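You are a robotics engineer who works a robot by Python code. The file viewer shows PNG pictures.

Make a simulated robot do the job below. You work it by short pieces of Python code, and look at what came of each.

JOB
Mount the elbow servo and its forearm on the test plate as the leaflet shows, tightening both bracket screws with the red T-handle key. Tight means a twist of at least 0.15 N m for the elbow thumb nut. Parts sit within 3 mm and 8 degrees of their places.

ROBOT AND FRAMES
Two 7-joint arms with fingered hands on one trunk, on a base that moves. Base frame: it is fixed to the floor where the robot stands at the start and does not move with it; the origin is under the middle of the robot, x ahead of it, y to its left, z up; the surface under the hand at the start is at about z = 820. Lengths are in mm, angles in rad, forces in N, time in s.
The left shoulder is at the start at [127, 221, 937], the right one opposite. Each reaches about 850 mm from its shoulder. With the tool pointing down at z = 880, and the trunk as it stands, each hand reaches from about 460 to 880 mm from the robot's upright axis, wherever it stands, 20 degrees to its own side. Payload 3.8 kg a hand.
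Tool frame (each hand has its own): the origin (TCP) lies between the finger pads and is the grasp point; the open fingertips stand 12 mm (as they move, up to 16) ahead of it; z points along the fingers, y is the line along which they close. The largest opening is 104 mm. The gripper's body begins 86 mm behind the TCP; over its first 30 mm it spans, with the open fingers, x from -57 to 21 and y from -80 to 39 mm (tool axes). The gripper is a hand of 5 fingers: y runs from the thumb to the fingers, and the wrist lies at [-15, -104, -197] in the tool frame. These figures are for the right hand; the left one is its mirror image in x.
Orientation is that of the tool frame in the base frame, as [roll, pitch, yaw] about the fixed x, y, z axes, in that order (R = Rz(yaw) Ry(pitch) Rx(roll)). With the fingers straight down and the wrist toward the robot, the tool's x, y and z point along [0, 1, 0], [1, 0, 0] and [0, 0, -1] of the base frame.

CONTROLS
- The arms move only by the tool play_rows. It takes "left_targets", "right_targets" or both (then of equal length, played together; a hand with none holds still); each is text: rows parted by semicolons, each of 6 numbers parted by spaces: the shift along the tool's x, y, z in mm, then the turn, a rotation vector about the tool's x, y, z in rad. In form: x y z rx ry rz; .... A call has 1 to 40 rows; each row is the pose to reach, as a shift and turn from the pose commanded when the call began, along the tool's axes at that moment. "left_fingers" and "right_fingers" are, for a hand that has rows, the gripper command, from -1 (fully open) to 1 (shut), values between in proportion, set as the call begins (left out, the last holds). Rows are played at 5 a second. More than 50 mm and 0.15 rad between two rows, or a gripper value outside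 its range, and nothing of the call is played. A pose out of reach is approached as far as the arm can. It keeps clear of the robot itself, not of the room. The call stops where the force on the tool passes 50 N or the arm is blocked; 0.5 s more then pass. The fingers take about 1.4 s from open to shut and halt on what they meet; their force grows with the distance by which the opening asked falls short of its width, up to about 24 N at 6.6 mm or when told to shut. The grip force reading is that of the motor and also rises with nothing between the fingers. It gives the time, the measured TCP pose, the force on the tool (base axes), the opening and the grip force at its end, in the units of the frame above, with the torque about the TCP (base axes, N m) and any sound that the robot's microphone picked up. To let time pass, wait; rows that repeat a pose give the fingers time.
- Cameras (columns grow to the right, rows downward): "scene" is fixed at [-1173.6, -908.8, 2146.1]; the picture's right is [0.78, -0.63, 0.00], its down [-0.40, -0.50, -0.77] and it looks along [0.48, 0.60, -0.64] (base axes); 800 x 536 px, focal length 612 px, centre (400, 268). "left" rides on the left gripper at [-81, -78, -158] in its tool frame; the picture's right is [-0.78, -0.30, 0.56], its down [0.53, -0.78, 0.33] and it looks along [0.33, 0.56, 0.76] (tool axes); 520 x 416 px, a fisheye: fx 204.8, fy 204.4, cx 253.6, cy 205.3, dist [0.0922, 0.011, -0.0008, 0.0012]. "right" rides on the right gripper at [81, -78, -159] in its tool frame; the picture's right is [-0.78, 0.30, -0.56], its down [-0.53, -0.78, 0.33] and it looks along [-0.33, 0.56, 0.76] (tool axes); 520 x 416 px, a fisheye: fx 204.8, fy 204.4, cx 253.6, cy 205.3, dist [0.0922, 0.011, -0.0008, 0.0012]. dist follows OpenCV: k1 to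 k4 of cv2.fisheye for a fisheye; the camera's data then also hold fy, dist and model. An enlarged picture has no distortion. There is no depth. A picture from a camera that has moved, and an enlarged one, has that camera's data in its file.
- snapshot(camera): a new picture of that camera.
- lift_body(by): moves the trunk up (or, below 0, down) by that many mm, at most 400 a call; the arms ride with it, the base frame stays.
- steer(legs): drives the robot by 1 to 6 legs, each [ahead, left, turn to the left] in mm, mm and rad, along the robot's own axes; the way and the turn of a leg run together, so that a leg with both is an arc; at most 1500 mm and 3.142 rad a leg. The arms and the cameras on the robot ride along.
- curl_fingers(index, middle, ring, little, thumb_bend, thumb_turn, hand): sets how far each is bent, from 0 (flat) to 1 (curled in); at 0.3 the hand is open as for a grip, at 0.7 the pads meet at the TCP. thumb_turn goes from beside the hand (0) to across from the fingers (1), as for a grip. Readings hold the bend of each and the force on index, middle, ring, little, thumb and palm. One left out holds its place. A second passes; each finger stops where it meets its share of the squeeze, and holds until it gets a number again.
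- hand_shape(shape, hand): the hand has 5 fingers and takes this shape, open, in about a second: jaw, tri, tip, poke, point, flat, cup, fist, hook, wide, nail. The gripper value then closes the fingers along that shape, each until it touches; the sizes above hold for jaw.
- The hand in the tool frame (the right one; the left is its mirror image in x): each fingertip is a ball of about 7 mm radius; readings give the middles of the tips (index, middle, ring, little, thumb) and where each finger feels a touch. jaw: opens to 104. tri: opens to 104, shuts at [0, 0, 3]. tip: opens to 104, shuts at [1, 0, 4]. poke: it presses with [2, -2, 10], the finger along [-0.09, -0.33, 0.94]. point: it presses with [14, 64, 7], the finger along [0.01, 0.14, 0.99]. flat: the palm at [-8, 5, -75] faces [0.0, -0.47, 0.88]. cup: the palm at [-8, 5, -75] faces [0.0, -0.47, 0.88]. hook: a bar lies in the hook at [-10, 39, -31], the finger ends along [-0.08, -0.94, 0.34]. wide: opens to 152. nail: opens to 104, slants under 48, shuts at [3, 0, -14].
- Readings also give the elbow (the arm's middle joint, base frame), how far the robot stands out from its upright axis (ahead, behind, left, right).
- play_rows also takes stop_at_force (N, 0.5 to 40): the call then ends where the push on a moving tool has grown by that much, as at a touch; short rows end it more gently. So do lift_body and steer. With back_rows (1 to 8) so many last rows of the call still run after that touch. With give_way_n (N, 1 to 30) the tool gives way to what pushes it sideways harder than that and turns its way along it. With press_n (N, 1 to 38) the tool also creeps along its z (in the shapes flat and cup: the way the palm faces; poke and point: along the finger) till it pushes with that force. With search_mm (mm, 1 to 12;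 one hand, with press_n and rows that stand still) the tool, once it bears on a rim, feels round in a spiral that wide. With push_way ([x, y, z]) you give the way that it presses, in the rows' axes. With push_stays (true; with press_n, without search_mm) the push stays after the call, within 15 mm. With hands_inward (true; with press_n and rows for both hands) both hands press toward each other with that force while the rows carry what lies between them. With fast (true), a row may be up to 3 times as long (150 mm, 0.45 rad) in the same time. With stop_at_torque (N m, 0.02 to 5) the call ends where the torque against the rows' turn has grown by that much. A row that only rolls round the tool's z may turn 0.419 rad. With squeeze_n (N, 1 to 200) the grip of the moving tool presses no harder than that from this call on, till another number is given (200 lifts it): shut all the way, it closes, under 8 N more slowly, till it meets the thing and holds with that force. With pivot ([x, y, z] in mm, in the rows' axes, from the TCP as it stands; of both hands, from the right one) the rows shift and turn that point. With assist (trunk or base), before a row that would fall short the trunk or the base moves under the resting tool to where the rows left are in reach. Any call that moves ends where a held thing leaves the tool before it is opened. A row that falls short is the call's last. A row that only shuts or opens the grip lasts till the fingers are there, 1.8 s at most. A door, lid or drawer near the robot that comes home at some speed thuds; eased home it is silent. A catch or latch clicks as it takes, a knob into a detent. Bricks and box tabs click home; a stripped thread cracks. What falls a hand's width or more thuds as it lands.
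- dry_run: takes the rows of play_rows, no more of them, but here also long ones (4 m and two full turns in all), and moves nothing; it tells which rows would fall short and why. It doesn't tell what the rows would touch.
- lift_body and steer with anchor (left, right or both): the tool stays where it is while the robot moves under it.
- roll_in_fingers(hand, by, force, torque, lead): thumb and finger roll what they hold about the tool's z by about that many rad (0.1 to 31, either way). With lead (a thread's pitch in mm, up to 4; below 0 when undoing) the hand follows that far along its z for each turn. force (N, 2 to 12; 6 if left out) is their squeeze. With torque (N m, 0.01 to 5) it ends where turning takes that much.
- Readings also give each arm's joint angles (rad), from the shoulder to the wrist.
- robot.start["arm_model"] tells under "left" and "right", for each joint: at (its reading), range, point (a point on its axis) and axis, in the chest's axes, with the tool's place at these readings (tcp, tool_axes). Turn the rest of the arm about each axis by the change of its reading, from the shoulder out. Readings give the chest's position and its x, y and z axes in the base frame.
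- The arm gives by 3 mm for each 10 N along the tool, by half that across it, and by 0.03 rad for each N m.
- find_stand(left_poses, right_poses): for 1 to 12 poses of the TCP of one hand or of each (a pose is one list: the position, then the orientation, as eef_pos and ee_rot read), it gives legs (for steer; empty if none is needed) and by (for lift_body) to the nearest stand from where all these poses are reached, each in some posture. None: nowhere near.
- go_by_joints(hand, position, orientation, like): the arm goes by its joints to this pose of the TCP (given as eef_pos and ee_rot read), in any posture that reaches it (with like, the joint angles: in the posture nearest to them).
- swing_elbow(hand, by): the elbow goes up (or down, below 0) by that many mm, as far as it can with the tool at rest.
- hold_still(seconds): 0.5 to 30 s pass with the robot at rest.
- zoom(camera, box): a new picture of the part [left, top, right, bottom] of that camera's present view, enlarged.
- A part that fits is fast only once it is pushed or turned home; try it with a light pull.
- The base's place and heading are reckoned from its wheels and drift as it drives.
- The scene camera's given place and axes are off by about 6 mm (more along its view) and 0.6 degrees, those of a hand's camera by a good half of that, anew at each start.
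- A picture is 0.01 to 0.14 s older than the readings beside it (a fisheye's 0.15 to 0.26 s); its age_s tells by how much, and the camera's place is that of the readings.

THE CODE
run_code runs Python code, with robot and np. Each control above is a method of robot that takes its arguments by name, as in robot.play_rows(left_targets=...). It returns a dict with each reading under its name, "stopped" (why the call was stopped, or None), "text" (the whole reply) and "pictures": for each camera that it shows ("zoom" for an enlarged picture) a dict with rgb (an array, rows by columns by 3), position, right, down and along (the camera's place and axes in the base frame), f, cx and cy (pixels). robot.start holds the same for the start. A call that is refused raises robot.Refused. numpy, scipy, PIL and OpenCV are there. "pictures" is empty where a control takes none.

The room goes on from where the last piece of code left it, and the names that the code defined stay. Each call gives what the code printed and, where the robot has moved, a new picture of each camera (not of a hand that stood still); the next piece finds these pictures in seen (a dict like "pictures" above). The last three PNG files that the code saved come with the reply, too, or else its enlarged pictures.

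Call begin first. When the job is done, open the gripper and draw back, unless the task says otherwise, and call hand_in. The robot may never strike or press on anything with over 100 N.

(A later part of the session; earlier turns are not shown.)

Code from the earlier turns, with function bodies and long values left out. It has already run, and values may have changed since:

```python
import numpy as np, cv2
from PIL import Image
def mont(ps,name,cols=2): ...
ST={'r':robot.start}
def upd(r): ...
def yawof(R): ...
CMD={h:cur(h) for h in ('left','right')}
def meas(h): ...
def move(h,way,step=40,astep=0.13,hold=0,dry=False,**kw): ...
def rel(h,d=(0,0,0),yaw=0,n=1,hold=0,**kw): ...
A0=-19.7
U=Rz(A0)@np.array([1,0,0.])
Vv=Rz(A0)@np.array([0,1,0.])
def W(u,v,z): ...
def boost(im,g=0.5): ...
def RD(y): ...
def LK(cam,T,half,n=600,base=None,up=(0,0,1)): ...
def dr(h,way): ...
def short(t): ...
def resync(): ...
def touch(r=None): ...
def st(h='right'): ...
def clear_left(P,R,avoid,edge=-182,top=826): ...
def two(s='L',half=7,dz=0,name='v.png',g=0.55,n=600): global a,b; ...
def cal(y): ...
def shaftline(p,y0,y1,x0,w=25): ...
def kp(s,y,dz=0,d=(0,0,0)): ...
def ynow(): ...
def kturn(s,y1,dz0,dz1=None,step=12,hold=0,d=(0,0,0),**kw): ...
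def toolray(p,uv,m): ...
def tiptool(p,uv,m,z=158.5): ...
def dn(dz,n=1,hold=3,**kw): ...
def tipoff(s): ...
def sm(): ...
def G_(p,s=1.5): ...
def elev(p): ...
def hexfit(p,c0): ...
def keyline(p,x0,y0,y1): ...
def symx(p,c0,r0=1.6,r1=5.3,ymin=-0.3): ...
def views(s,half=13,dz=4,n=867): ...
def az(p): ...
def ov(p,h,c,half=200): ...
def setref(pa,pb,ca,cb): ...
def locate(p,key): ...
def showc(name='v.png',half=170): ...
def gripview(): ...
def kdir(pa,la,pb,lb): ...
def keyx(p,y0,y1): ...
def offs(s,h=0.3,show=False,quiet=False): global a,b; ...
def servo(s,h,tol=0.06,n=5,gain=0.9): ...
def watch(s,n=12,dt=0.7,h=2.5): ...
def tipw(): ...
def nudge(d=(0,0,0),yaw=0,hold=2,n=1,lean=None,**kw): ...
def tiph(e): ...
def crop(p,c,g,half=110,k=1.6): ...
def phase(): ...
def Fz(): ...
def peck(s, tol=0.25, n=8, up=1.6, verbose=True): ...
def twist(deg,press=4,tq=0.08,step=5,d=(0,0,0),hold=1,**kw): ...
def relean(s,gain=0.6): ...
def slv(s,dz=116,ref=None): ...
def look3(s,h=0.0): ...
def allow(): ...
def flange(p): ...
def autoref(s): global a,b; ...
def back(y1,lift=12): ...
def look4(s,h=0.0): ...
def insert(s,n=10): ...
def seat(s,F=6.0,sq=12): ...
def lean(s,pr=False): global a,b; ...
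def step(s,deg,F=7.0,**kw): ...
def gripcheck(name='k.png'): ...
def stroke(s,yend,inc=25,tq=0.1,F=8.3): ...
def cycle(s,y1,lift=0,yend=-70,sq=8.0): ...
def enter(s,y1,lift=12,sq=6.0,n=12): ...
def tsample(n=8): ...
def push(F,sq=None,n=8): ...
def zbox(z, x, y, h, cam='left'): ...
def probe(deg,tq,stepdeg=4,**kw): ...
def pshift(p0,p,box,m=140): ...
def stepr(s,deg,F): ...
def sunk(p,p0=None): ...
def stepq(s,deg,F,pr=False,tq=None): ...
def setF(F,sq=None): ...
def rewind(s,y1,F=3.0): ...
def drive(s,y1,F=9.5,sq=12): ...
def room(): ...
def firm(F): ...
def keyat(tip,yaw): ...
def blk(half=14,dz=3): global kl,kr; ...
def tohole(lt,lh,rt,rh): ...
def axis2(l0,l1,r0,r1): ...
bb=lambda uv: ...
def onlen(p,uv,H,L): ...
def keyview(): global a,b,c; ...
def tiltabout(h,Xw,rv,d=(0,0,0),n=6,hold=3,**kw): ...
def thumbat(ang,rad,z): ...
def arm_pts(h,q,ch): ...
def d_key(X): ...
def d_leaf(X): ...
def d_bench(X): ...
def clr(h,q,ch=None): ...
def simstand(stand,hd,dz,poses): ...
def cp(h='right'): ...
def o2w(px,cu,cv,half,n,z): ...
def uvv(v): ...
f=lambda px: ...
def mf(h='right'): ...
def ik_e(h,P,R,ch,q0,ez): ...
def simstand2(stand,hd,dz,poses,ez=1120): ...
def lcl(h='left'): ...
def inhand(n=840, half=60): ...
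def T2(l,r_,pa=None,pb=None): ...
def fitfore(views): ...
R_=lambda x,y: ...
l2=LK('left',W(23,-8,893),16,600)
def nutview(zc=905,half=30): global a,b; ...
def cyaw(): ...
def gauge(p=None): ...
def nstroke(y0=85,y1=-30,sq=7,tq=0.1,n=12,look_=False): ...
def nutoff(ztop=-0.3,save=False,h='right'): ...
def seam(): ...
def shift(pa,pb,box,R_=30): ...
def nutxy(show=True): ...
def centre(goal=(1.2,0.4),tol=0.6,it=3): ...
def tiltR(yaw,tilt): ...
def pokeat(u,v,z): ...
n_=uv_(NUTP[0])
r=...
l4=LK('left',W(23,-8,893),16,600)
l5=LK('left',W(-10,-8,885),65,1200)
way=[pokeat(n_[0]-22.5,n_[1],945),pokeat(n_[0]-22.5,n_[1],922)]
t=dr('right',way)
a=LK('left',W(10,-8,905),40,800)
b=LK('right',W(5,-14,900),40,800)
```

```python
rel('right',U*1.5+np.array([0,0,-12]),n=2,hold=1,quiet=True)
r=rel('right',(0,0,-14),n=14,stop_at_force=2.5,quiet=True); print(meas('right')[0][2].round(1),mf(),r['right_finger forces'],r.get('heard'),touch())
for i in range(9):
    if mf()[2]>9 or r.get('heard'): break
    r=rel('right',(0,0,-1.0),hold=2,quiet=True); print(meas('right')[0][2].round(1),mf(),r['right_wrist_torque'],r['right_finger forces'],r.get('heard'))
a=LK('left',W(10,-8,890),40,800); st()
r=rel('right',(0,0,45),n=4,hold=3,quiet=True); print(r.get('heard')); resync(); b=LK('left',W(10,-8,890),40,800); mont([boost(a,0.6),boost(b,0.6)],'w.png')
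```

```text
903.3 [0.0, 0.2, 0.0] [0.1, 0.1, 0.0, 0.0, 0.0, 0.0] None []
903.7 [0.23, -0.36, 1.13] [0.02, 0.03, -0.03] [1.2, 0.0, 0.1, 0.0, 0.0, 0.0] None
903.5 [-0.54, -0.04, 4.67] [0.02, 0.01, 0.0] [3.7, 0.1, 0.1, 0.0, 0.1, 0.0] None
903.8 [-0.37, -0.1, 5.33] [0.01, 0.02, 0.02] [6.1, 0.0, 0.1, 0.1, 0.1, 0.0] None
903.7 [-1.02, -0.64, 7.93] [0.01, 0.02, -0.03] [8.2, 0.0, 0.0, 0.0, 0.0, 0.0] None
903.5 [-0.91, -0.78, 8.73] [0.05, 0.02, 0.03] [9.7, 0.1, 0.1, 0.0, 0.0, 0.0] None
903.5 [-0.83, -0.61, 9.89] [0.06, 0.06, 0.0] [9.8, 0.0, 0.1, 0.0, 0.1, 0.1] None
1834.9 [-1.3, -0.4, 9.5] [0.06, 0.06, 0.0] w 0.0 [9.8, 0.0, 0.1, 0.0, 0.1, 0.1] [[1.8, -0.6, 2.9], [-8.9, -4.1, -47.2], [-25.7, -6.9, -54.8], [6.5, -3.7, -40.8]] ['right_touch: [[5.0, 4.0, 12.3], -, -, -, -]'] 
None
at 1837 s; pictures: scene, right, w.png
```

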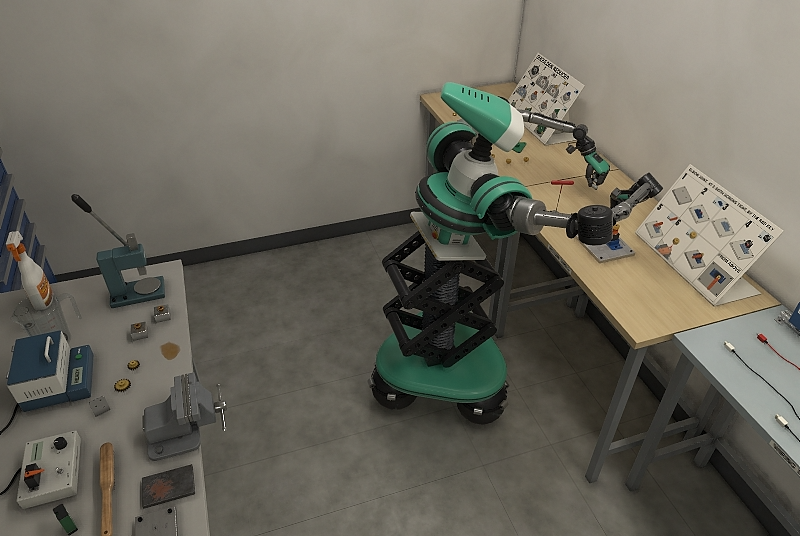

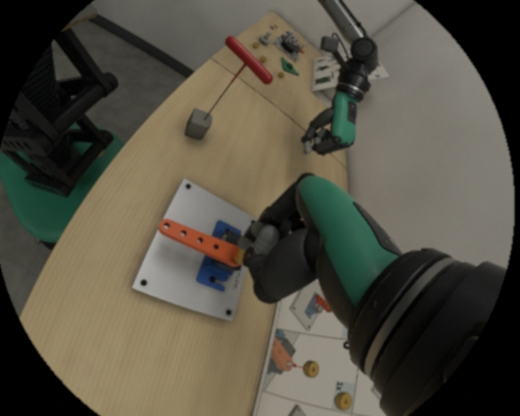

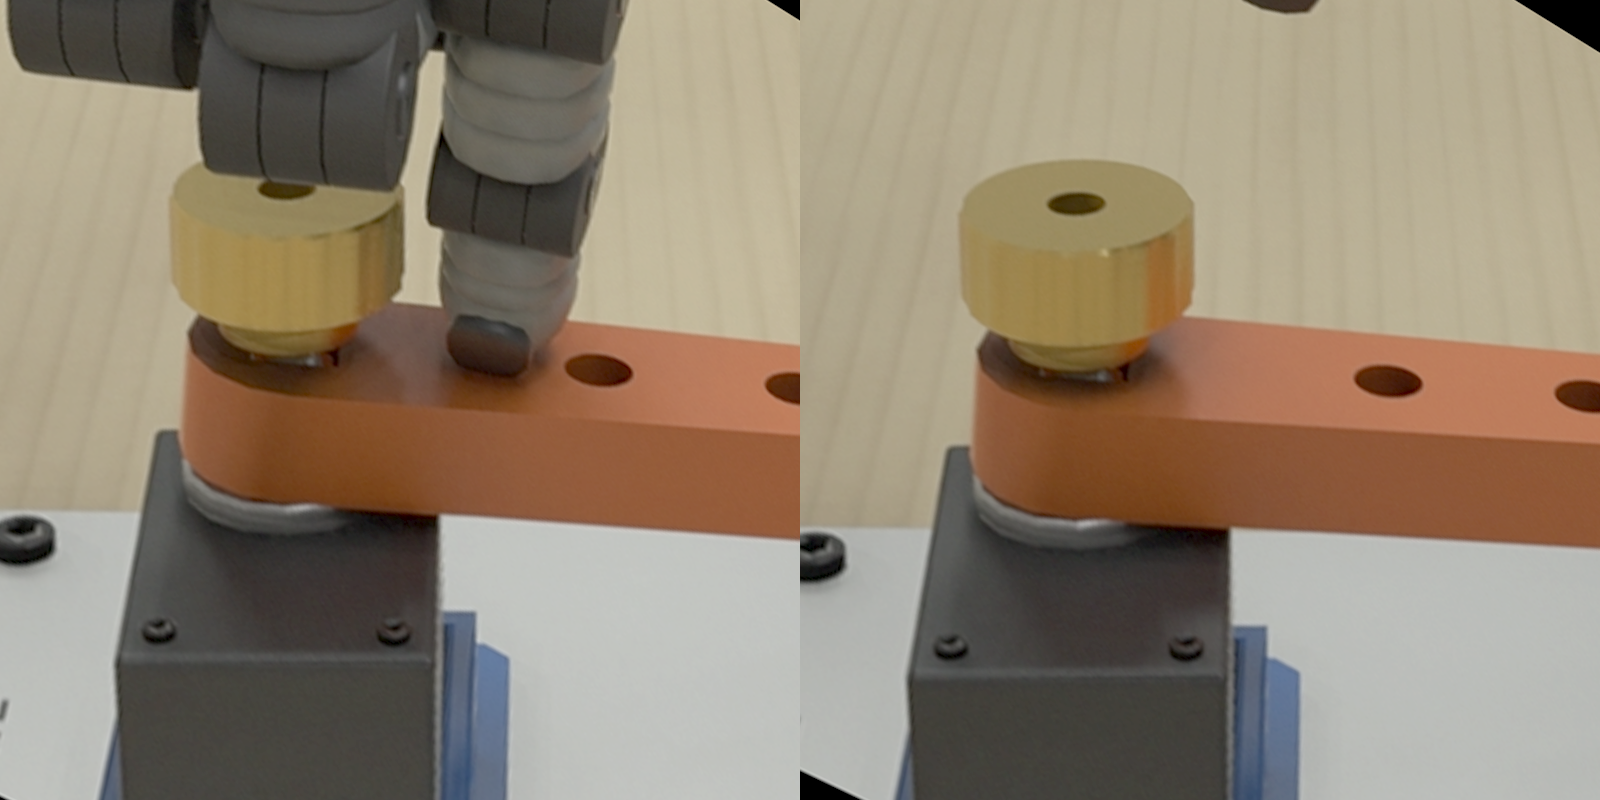

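```python
move('right',(W(n_[0],n_[1],955),RD(10)),hold=1,quiet=True)
r=upd(robot.hand_shape(shape='tip',hand='right')); resync(); rel('right',hold=4,fingers=0.25,quiet=True); print(ST['r']['right_fingertips'])
move('right',(W(n_[0],n_[1],911),RD(10)),step=10,hold=4,stop_at_force=3,k=0); 
im=centre(goal=(1.8,0.3)); st(); print(meas('right')[0])
mont([cv2.resize(im,(700,700)),boost(LK('left',W(23,-8,900),35,700),0.7)],'w.png')
```

```text
[[0.5, 27.1, 4.8], [-8.9, -4.1, -47.2], [-25.7, -6.9, -54.8], [-37.2, -7.9, -61.5], [0.6, -26.6, 2.1]]
t1845.4 right [500.7 -50.9 910.1] yaw -12.1 z [0.003, -0.003, -1.0] F [-0.2, -0.1, 1.3] T [-0.01, -0.01, 0.0] w 38.7 g 0.1 ff [0.0, 0.0, 0.1, 0.0, 0.1, 0.1]
   err [-0.1 -1.8 -0.9] [-2.7 -3.1 -0.4]
   nut in tool [2.35 1.15] r 11.1 score 35
   nut in tool [2.55 0.95] r 11.1 score 35
   nut in tool [ 1.35 -0.45] r 11.1 score 34
1848.7 [0.4, -0.3, 0.5] [0.01, 0.0, -0.03] w 38.7 [0.0, 0.0, 0.0, 0.0, 0.0, 0.0] [[0.5, 27.1, 4.8], [-8.9, -4.1, -47.2], [-25.7, -6.9, -54.8], [0.6, -26.6, 2.1]] [] 
[500.6 -49.4 910.6]
at 1849 s; pictures: scene, right, w.png
```

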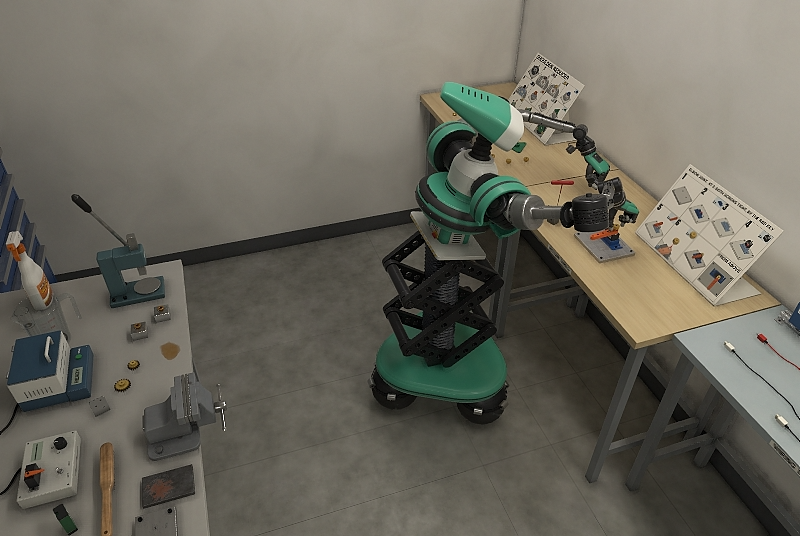

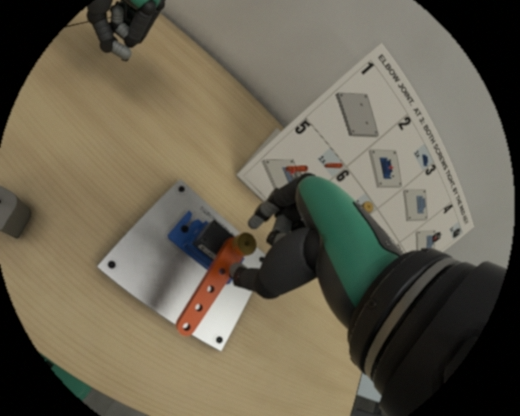

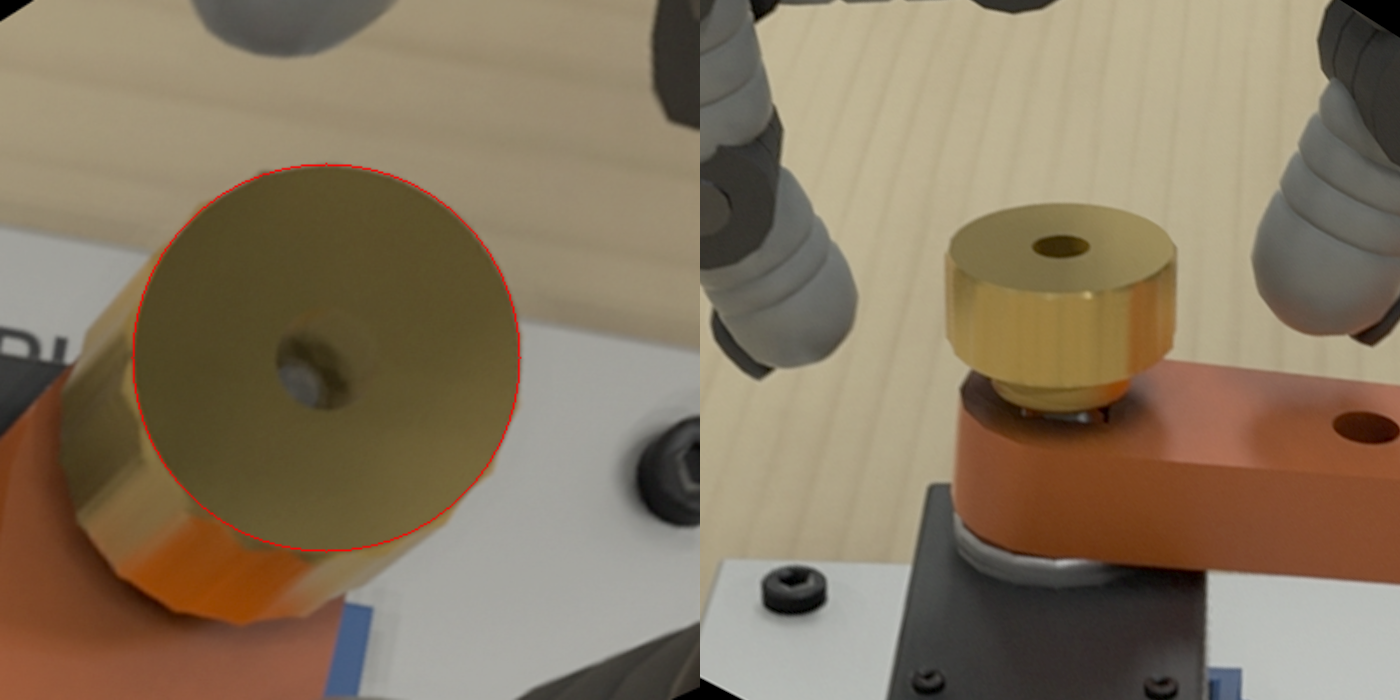

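```python
G0=LK('left',W(23,-8,895),25,840)
def nuth(p=None):
    p=p or LK('left',W(23,-8,895),25,840); hx,hy,hc=shift(G0,p,(385,85,515,165),45); sx,sy,sc=shift(G0,p,(190,500,290,600),45); dx,dy,dc=shift(G0,p,(300,660,520,730),45)
    print('   nut',hx,hy,hc,'servo',sx,sy,sc,'disc',dx,dy,dc,'-> sunk %.2f'%((hy-dy)/15.2)); return p
r=upd(robot.roll_in_fingers(hand='right',by=3.1,force=4,torque=0.1,lead=0.8)); resync()
print([l for l in r['text'].split('\n') if not l.startswith(('left_','trunk','robot x','stands','chest'))])
g1=nuth(); mont([boost(G0,0.7),boost(g1,0.7)],'w.png')
```

```text
['time_s: 1864.0', 'right_eef_pos: [500.5, -49.4, 910.6]', 'right_ee_rot: [3.138, 0.002, 1.359]', 'right_force: [0.8, 0.2, -0.6]', 'right_mean force: [0.39, -0.36, 0.1]', 'right_wrist_torque: [0.0, 0.0, 0.0]', 'right_grip_width: 20.6', 'right_gripper_force: 0.0', 'right_shape: tip', 'right_bend: [0.61, 0.93, 0.95, 0.96, 0.65, 1.0]', 'right_finger forces: [0.0, 0.0, 0.0, 0.0, 0.1, 0.0]', 'right_fingertips: [[7.6, 17.6, 4.8], [-8.1, -3.0, -47.1], [-25.7, -6.9, -54.8], [-35.6, -8.2, -62.2], [-9.1, -19.2, 3.0]]', 'right_joint angles: [-0.51, 2.149, 0.693, 2.086, 1.344, -0.81, 0.958]', 'right_elbow: [99.4, -158.6, 1198.3]', 'fingers rolled: 3.089', 'strokes: 6']
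   nut 0 9 1.0 servo 1 0 0.99 disc 0 0 0.99 -> sunk 0.59
at 1864 s; pictures: scene, right, w.png
```

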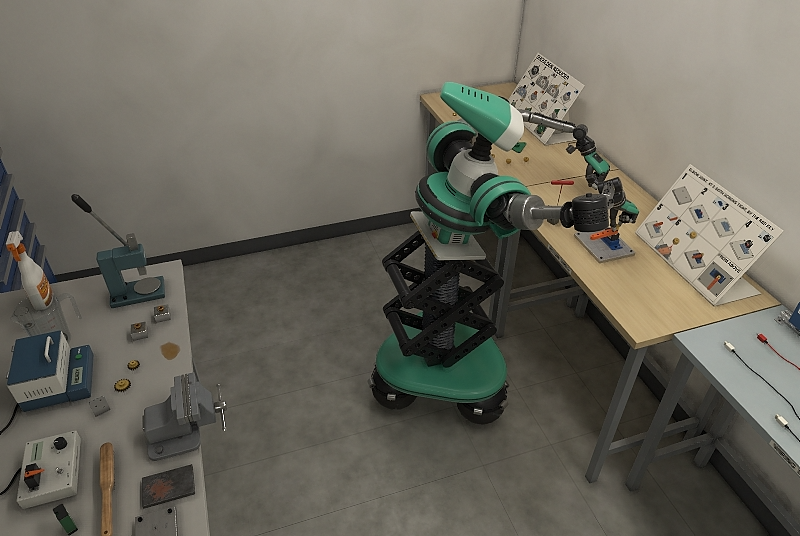

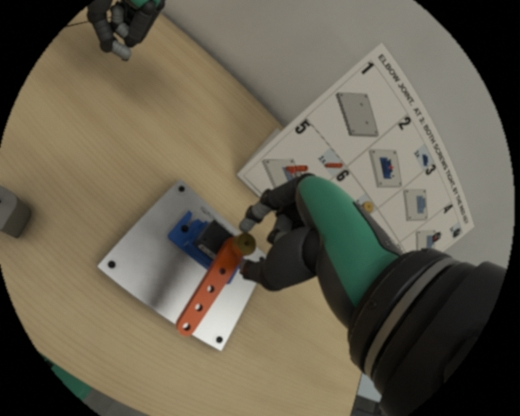

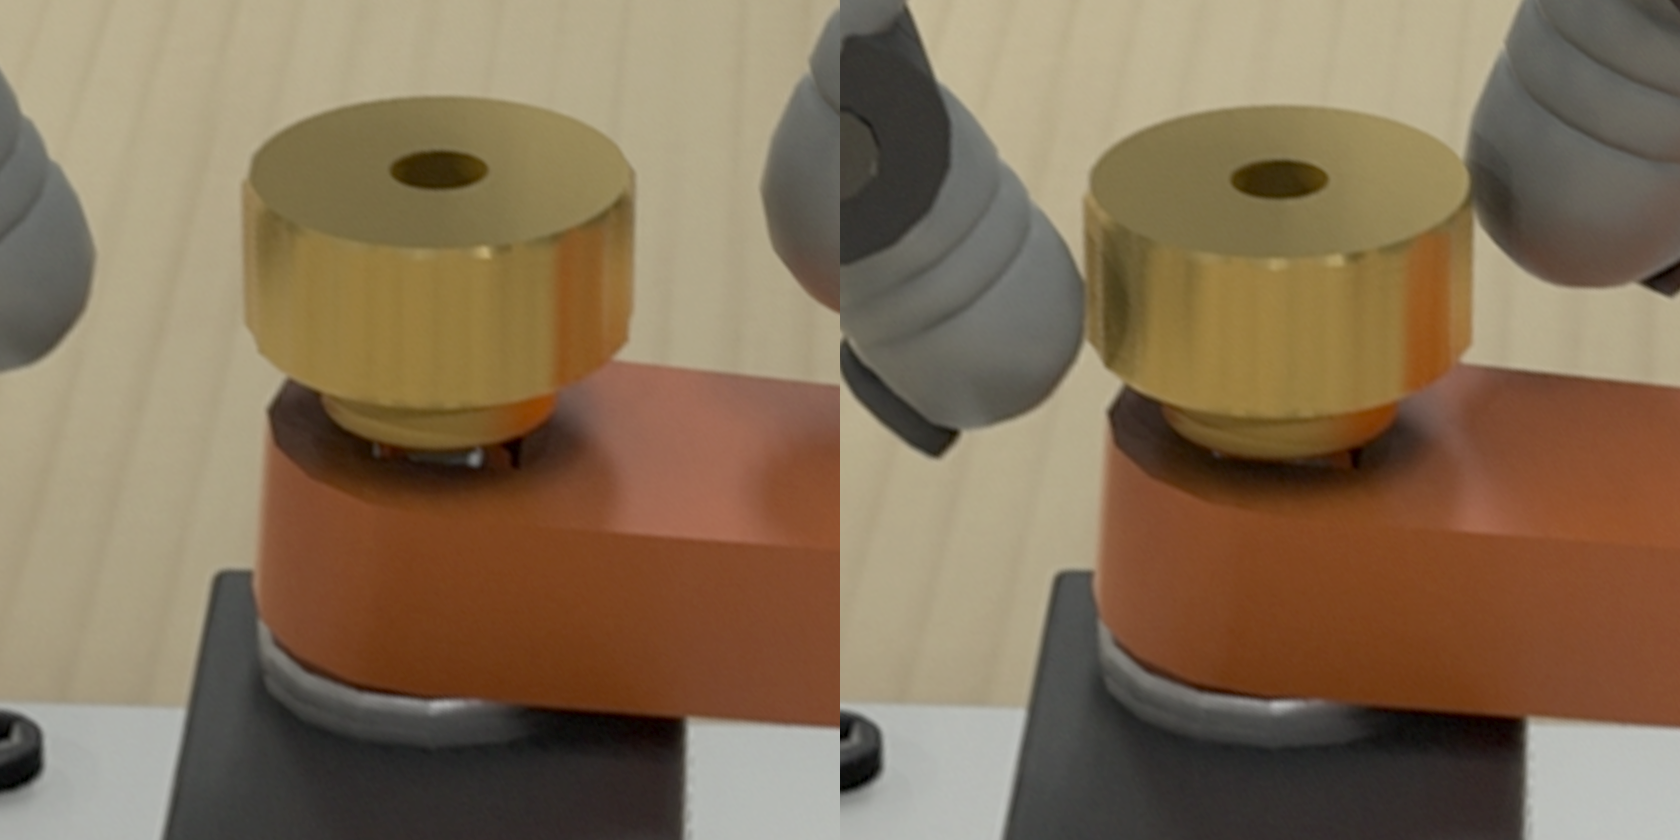

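```python
def roll(by,force,torque,lead=0.8):
    r=upd(robot.roll_in_fingers(hand='right',by=by,force=force,torque=torque,lead=lead)); resync()
    print([l for l in r['text'].split('\n') if not l.startswith(('left_','trunk','robot x','stands','chest','right_ee_rot','right_bend','right_joint','right_elbow','right_shape'))]); return r
r=roll(6.3,4,0.08); g1=nuth(); mont([boost(G0,0.7),boost(g1,0.7)],'w.png')
```

```text
['time_s: 1886.6', 'right_eef_pos: [500.8, -50.3, 909.3]', 'right_force: [1.0, 0.2, 0.9]', 'right_mean force: [-0.24, -0.19, 0.36]', 'right_wrist_torque: [-0.02, 0.02, 0.02]', 'right_grip_width: 20.5', 'right_gripper_force: 0.1', 'right_finger forces: [0.0, 0.0, 0.0, 0.0, 0.0, 0.0]', 'right_fingertips: [[5.9, 20.3, 4.9], [-8.1, -3.0, -47.1], [-25.0, -6.3, -56.0], [-37.2, -6.9, -61.9], [-6.6, -19.7, 4.0]]', 'fingers rolled: 6.266', 'strokes: 10']
   nut 2 27 0.99 servo 2 0 0.98 disc 3 0 0.96 -> sunk 1.78
at 1887 s; pictures: scene, w.png
```

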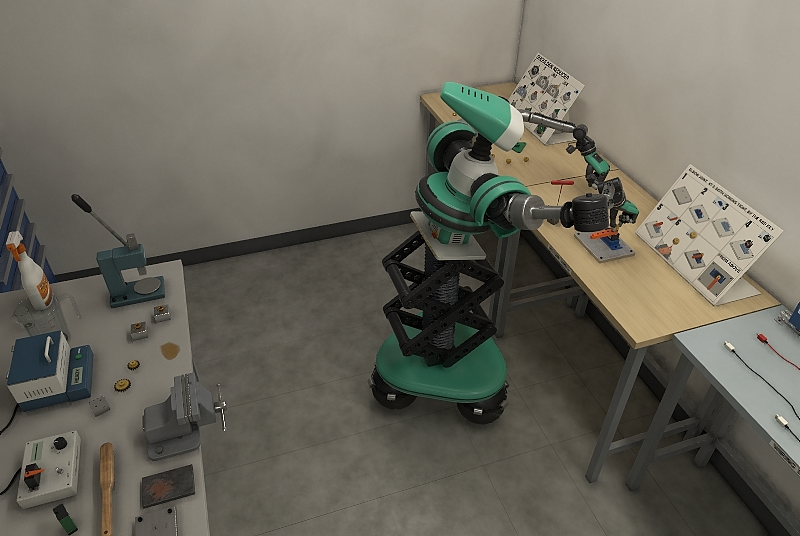

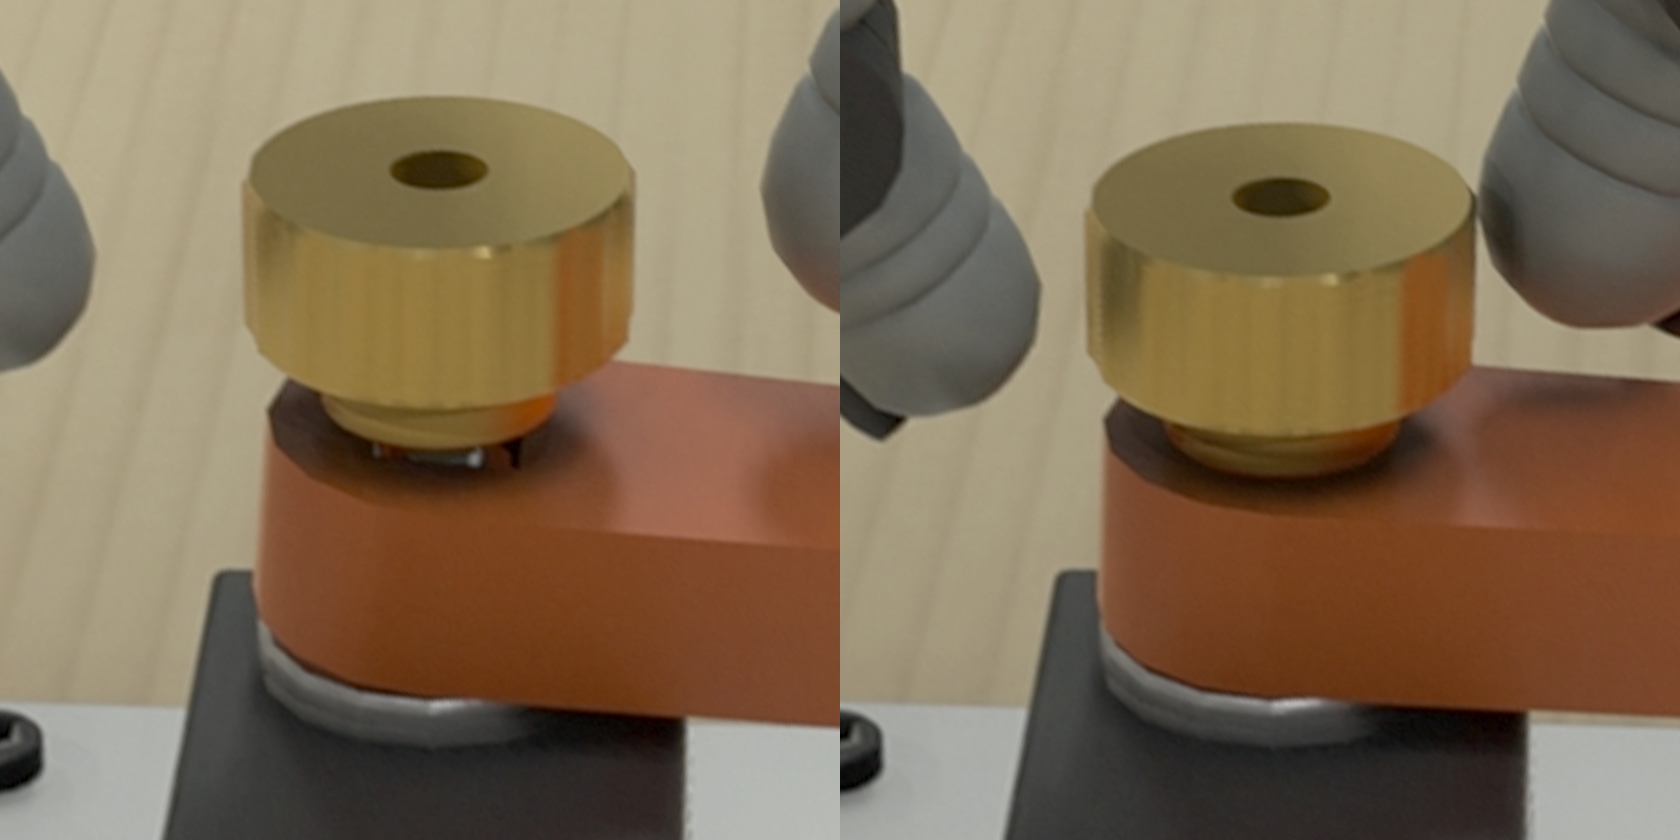

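```python
r=roll(4.0,5,0.08); g2=nuth(); mont([boost(g1,0.7),boost(g2,0.7)],'w.png')
```

```text
['time_s: 1901.8', 'right_eef_pos: [501.0, -50.5, 908.9]', 'right_force: [0.1, -0.7, -0.2]', 'right_mean force: [0.1, -0.37, 0.02]', 'right_wrist_torque: [0.03, -0.02, 0.03]', 'right_grip_width: 24.6', 'right_gripper_force: 0.0', 'right_finger forces: [0.0, 0.0, 0.0, 0.0, 0.0, 0.0]', 'right_fingertips: [[5.0, 18.9, 4.1], [-9.0, -3.1, -50.0], [-24.7, -7.4, -56.9], [-36.1, -7.2, -63.7], [-7.4, -19.4, 3.0]]', 'fingers rolled: 3.962', 'strokes: 6']
   nut 2 38 0.99 servo 2 0 0.95 disc 3 2 0.95 -> sunk 2.37
at 1902 s; pictures: scene, w.png
```

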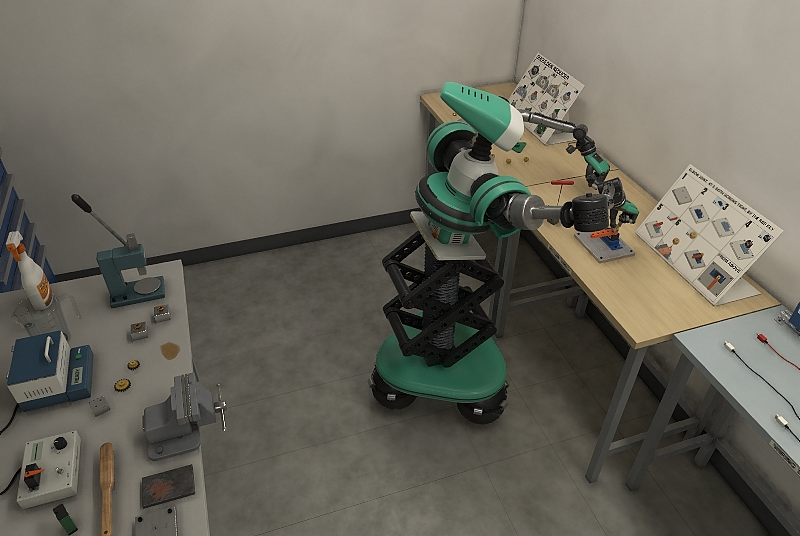

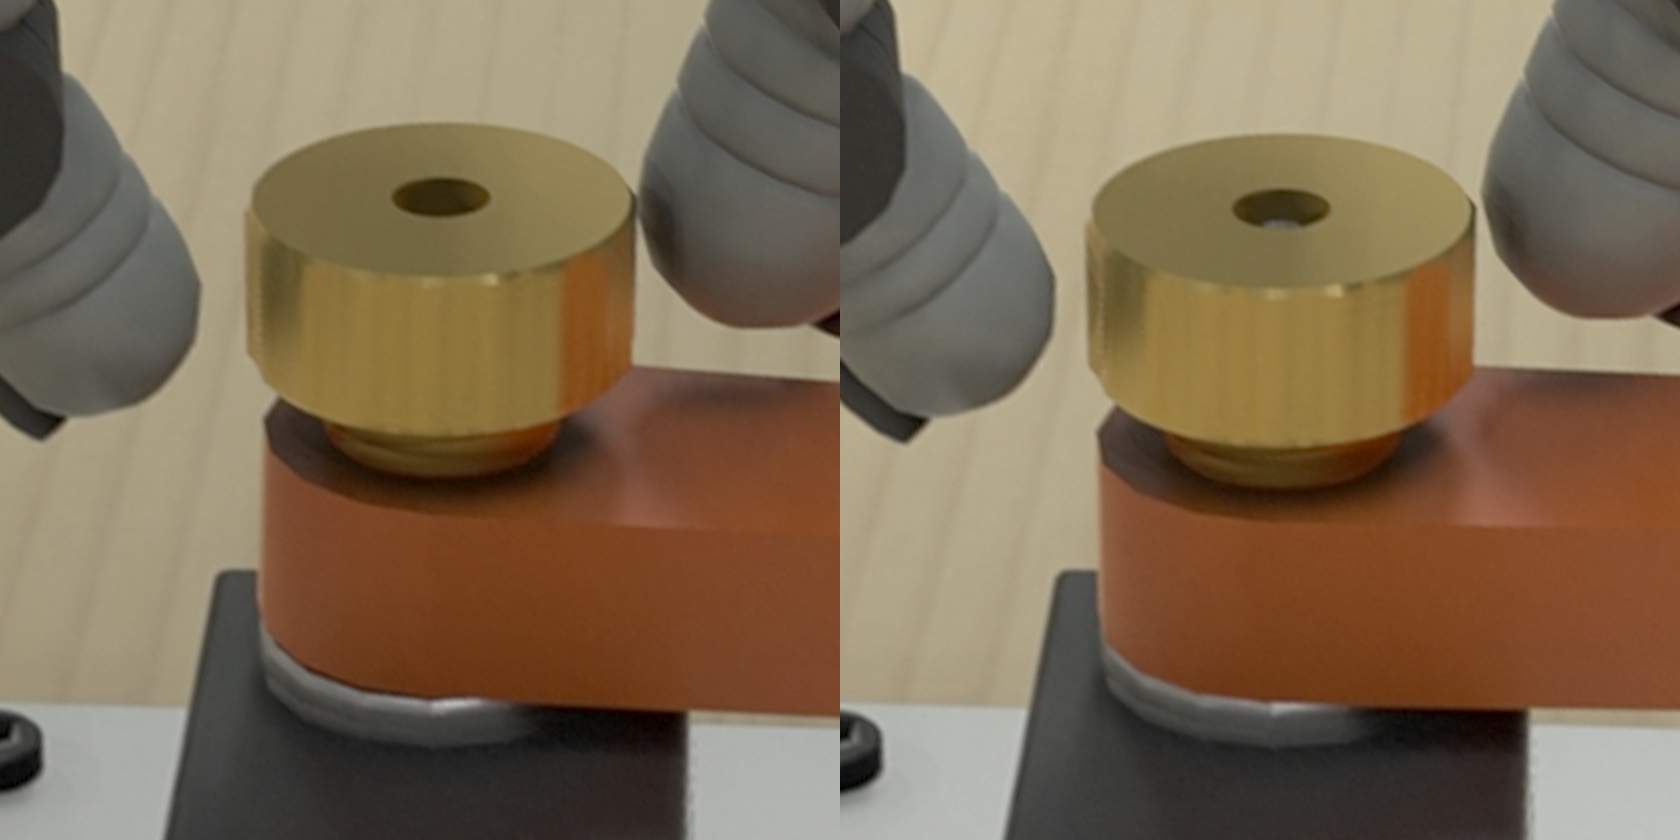

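```python
r=roll(3.0,5,0.08); g3=nuth(); mont([boost(g2,0.7),boost(g3,0.7)],'w.png')
```

```text
['time_s: 1916.8', 'right_eef_pos: [500.4, -50.3, 909.0]', 'right_force: [-0.5, 0.6, -0.9]', 'right_mean force: [-1.4, -0.03, 0.12]', 'right_wrist_torque: [0.0, -0.02, -0.03]', 'right_grip_width: 22.9', 'right_gripper_force: 0.1', 'right_finger forces: [0.1, 0.0, 0.0, 0.1, 0.0, 0.0]', 'right_fingertips: [[5.8, 20.1, 3.2], [-8.6, -2.6, -49.2], [-24.7, -7.4, -56.9], [-36.9, -7.3, -62.8], [-6.7, -19.6, 3.7]]', 'fingers rolled: 2.967', 'strokes: 6']
   nut 4 40 0.99 servo 6 0 0.93 disc 3 4 0.93 -> sunk 2.37
at 1917 s; pictures: scene, w.png
```

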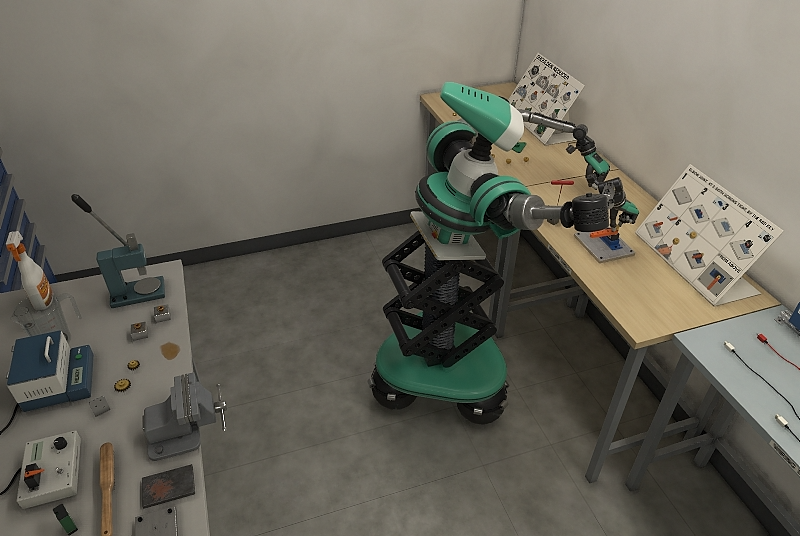

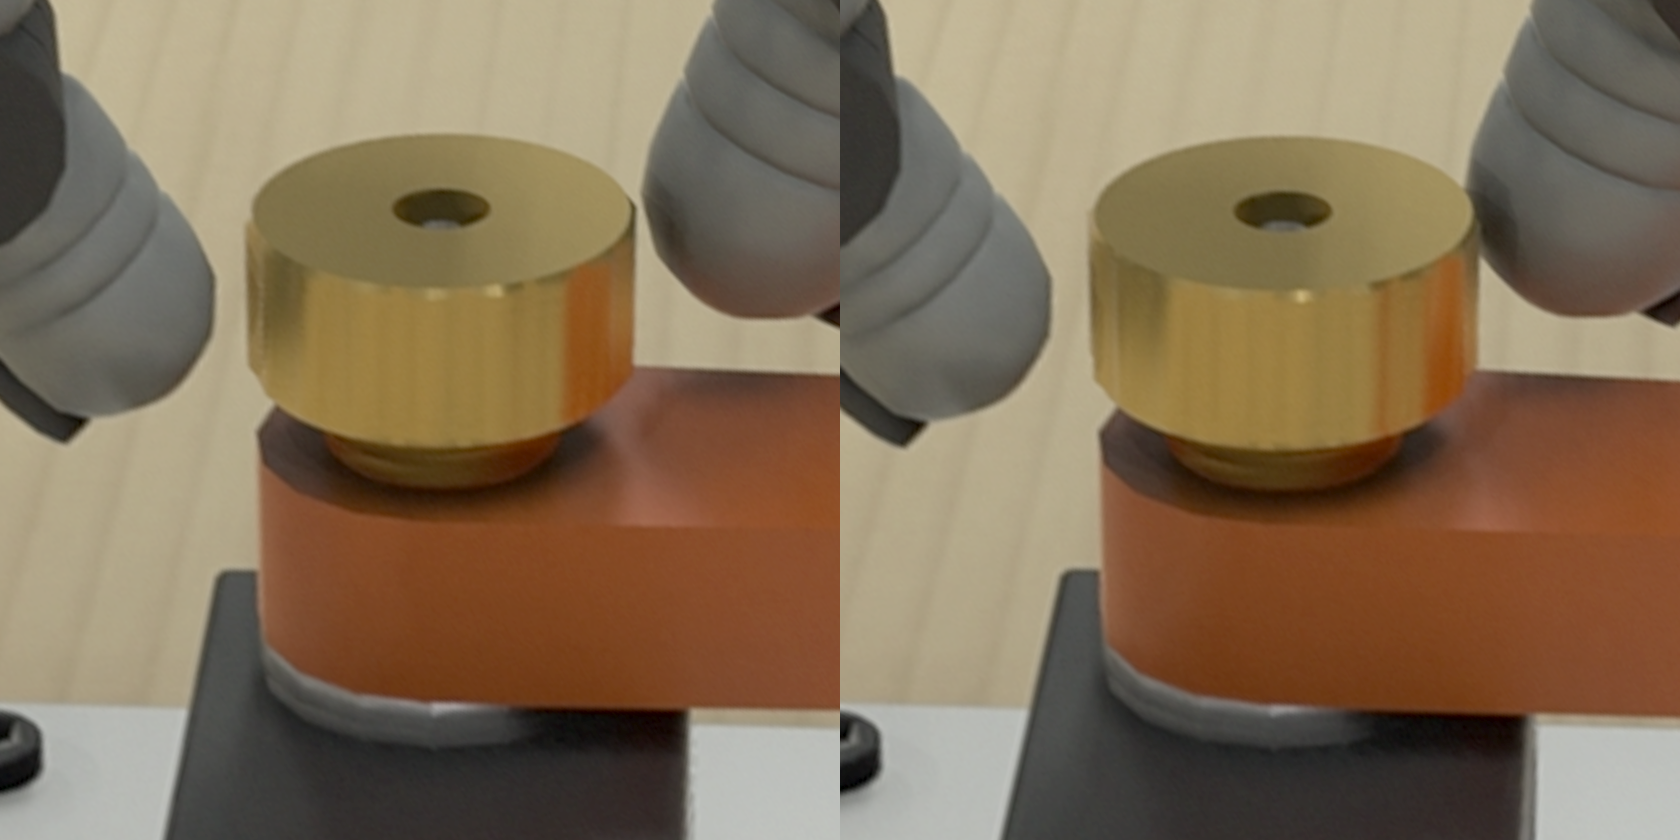

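```python
r=rel('right',hold=3,fingers=0.2,quiet=True); print(r.get('heard')); resync(); ZN=CMD['right'][0].copy()
rel('right',(0,0,50),n=3,hold=1,quiet=True)
r=upd(robot.hand_shape(shape='tri',hand='right')); resync(); rel('right',hold=4,fingers=0.25,quiet=True)
move('right',(np.r_[ZN[:2],908.3],RD(35)),step=10,hold=4,stop_at_force=3,k=0)
im=centre(goal=(1.2,0.4)); st(); print(meas('right')[0])
mont([cv2.resize(im,(700,700)),boost(LK('left',W(23,-8,895),35,700),0.7)],'w.png')
```

```text
None
t1925.8 right [500.2 -50.7 909.1] yaw 12.6 z [0.0, -0.003, -1.0] F [0.1, 0.5, 0.4] T [-0.01, 0.01, 0.01] w 39.9 g 0.0 ff [0.0, 0.0, 0.1, 0.0, 0.0, 0.0]
   err [-0.3 -0.4  0.8] [-3.1 -0.1 -4.8]
   nut in tool [3.35 1.35] r 10.9 score 28
   nut in tool [0.75 2.05] r 11.1 score 30
   nut in tool [ 1.55 -0.95] r 11.1 score 29
1929.1 [0.0, -0.5, -0.6] [-0.02, 0.03, -0.01] w 39.9 [0.0, 0.0, 0.1, 0.0, 0.0, 0.0] [[8.7, 26.2, 3.8], [-9.5, 26.7, 3.6], [-24.8, -7.8, -54.4], [0.6, -28.1, 2.8]] [] 
[501.4 -49.  908.1]
at 1929 s; pictures: scene, right, w.png
```

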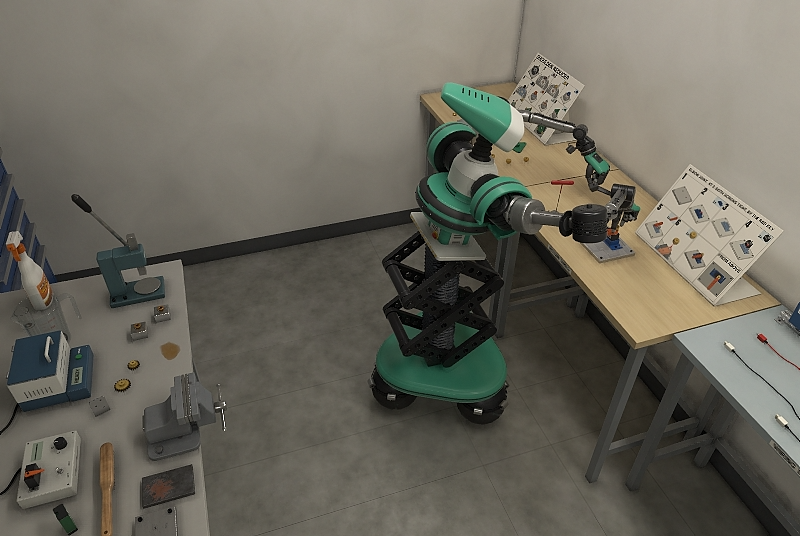

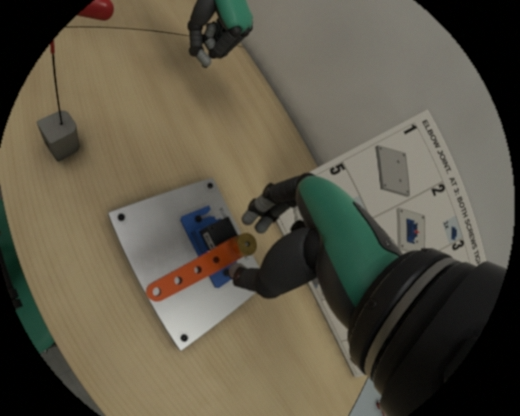

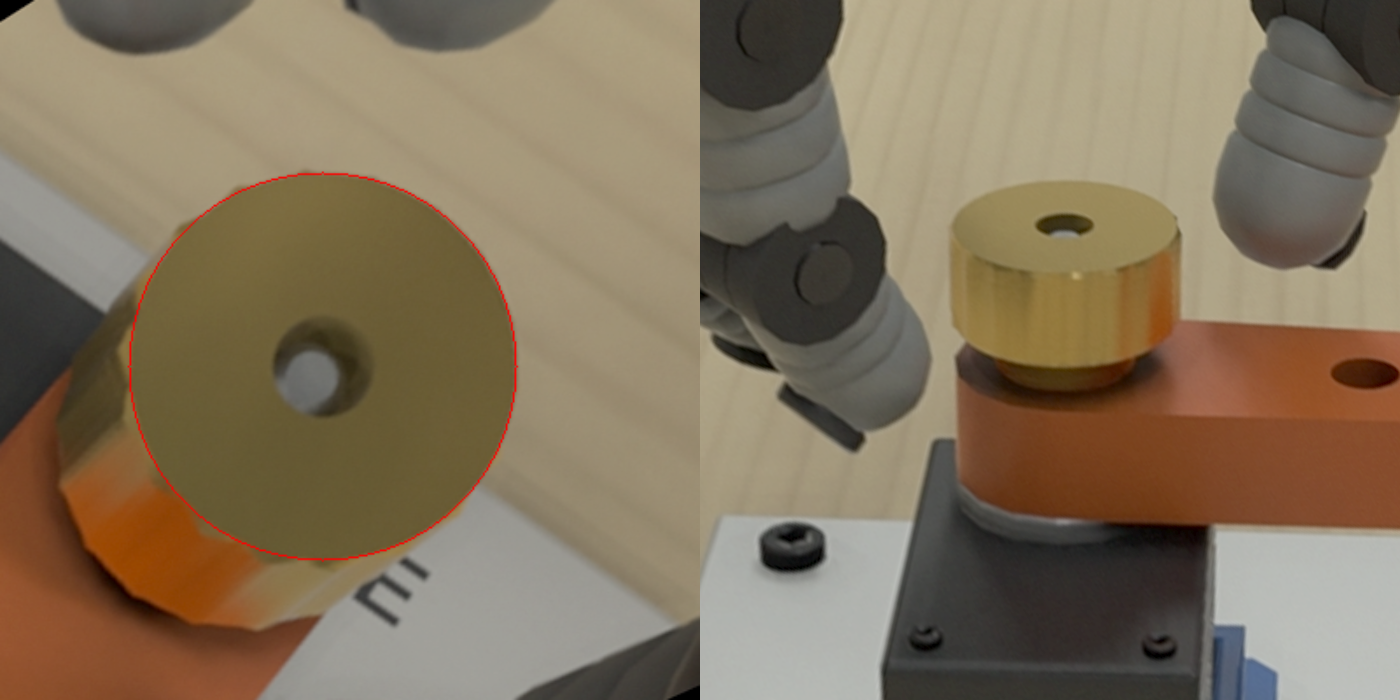

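```python
def tq(n=4):
    v=[ST['r']['right_wrist_torque']]; hs=[]
    for i in range(n):
        r=rel('right',quiet=True); v.append(r['right_wrist_torque']); 
        if r.get('heard'): print('HEARD',r['heard'])
    return np.mean(v,0).round(3)
print('free',tq(6))
r=rel('right',hold=7,fingers=1,squeeze_n=18,quiet=True); print(mf(),r['right_finger forces'],r.get('heard'))
r=rel('right',(0,0,-1.2),hold=1,quiet=True); print(mf(),r['right_finger forces'],r.get('heard'))
for i in range(9):
    r=rel('right',yaw=-4,hold=2,quiet=True); hd_=r.get('heard'); F=mf(); T=tq(2)
    print(r['time_s'],'yaw %.1f'%(yawof(meas('right')[1])-A0),'T',T,'F',F,ST['r']['right_finger forces'],hd_)
    if T[2]>0.21 or hd_ or np.hypot(F[0],F[1])>5: break
g4=nuth(); mont([boost(g3,0.7),boost(g4,0.7)],'w.png'); st()
```

```text
free [-0.01  0.01  0.02]
[0.09, 0.2, 0.03] [9.4, 7.1, 0.1, 0.0, 16.1, 0.1] None
[-1.0, -0.1, 2.0] [9.4, 7.3, 0.0, 0.1, 17.0, 0.0] None
1935.0 yaw 30.8 T [0.02 0.02 0.05] F [-2.03, 0.46, 1.62] [9.9, 7.0, 0.0, 0.1, 17.6, 0.0] None
1936.3 yaw 26.9 T [0.02 0.   0.06] F [-1.78, 1.01, 1.54] [11.5, 6.4, 0.0, 0.1, 18.1, 0.0] pop
   nut -8 9 0.92 servo 4 -28 0.6 disc -5 -28 0.94 -> sunk 2.43
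1937.9 [-2.1, 0.6, 2.8] [0.04, 0.0, 0.09] w 13.0 [11.5, 6.4, 0.0, 0.1, 18.1, 0.0] [[10.2, 12.1, 4.1], [-8.9, 13.6, 3.3], [-25.1, -4.0, -66.4], [-1.2, -16.8, 3.4]] ['right_touch: [[7.6, 9.5, 3.7], [-5.9, 9.3, 2.4], -, -, [0.3, -10.4, 3.0]]']
at 1938 s; pictures: scene, right, w.png
```

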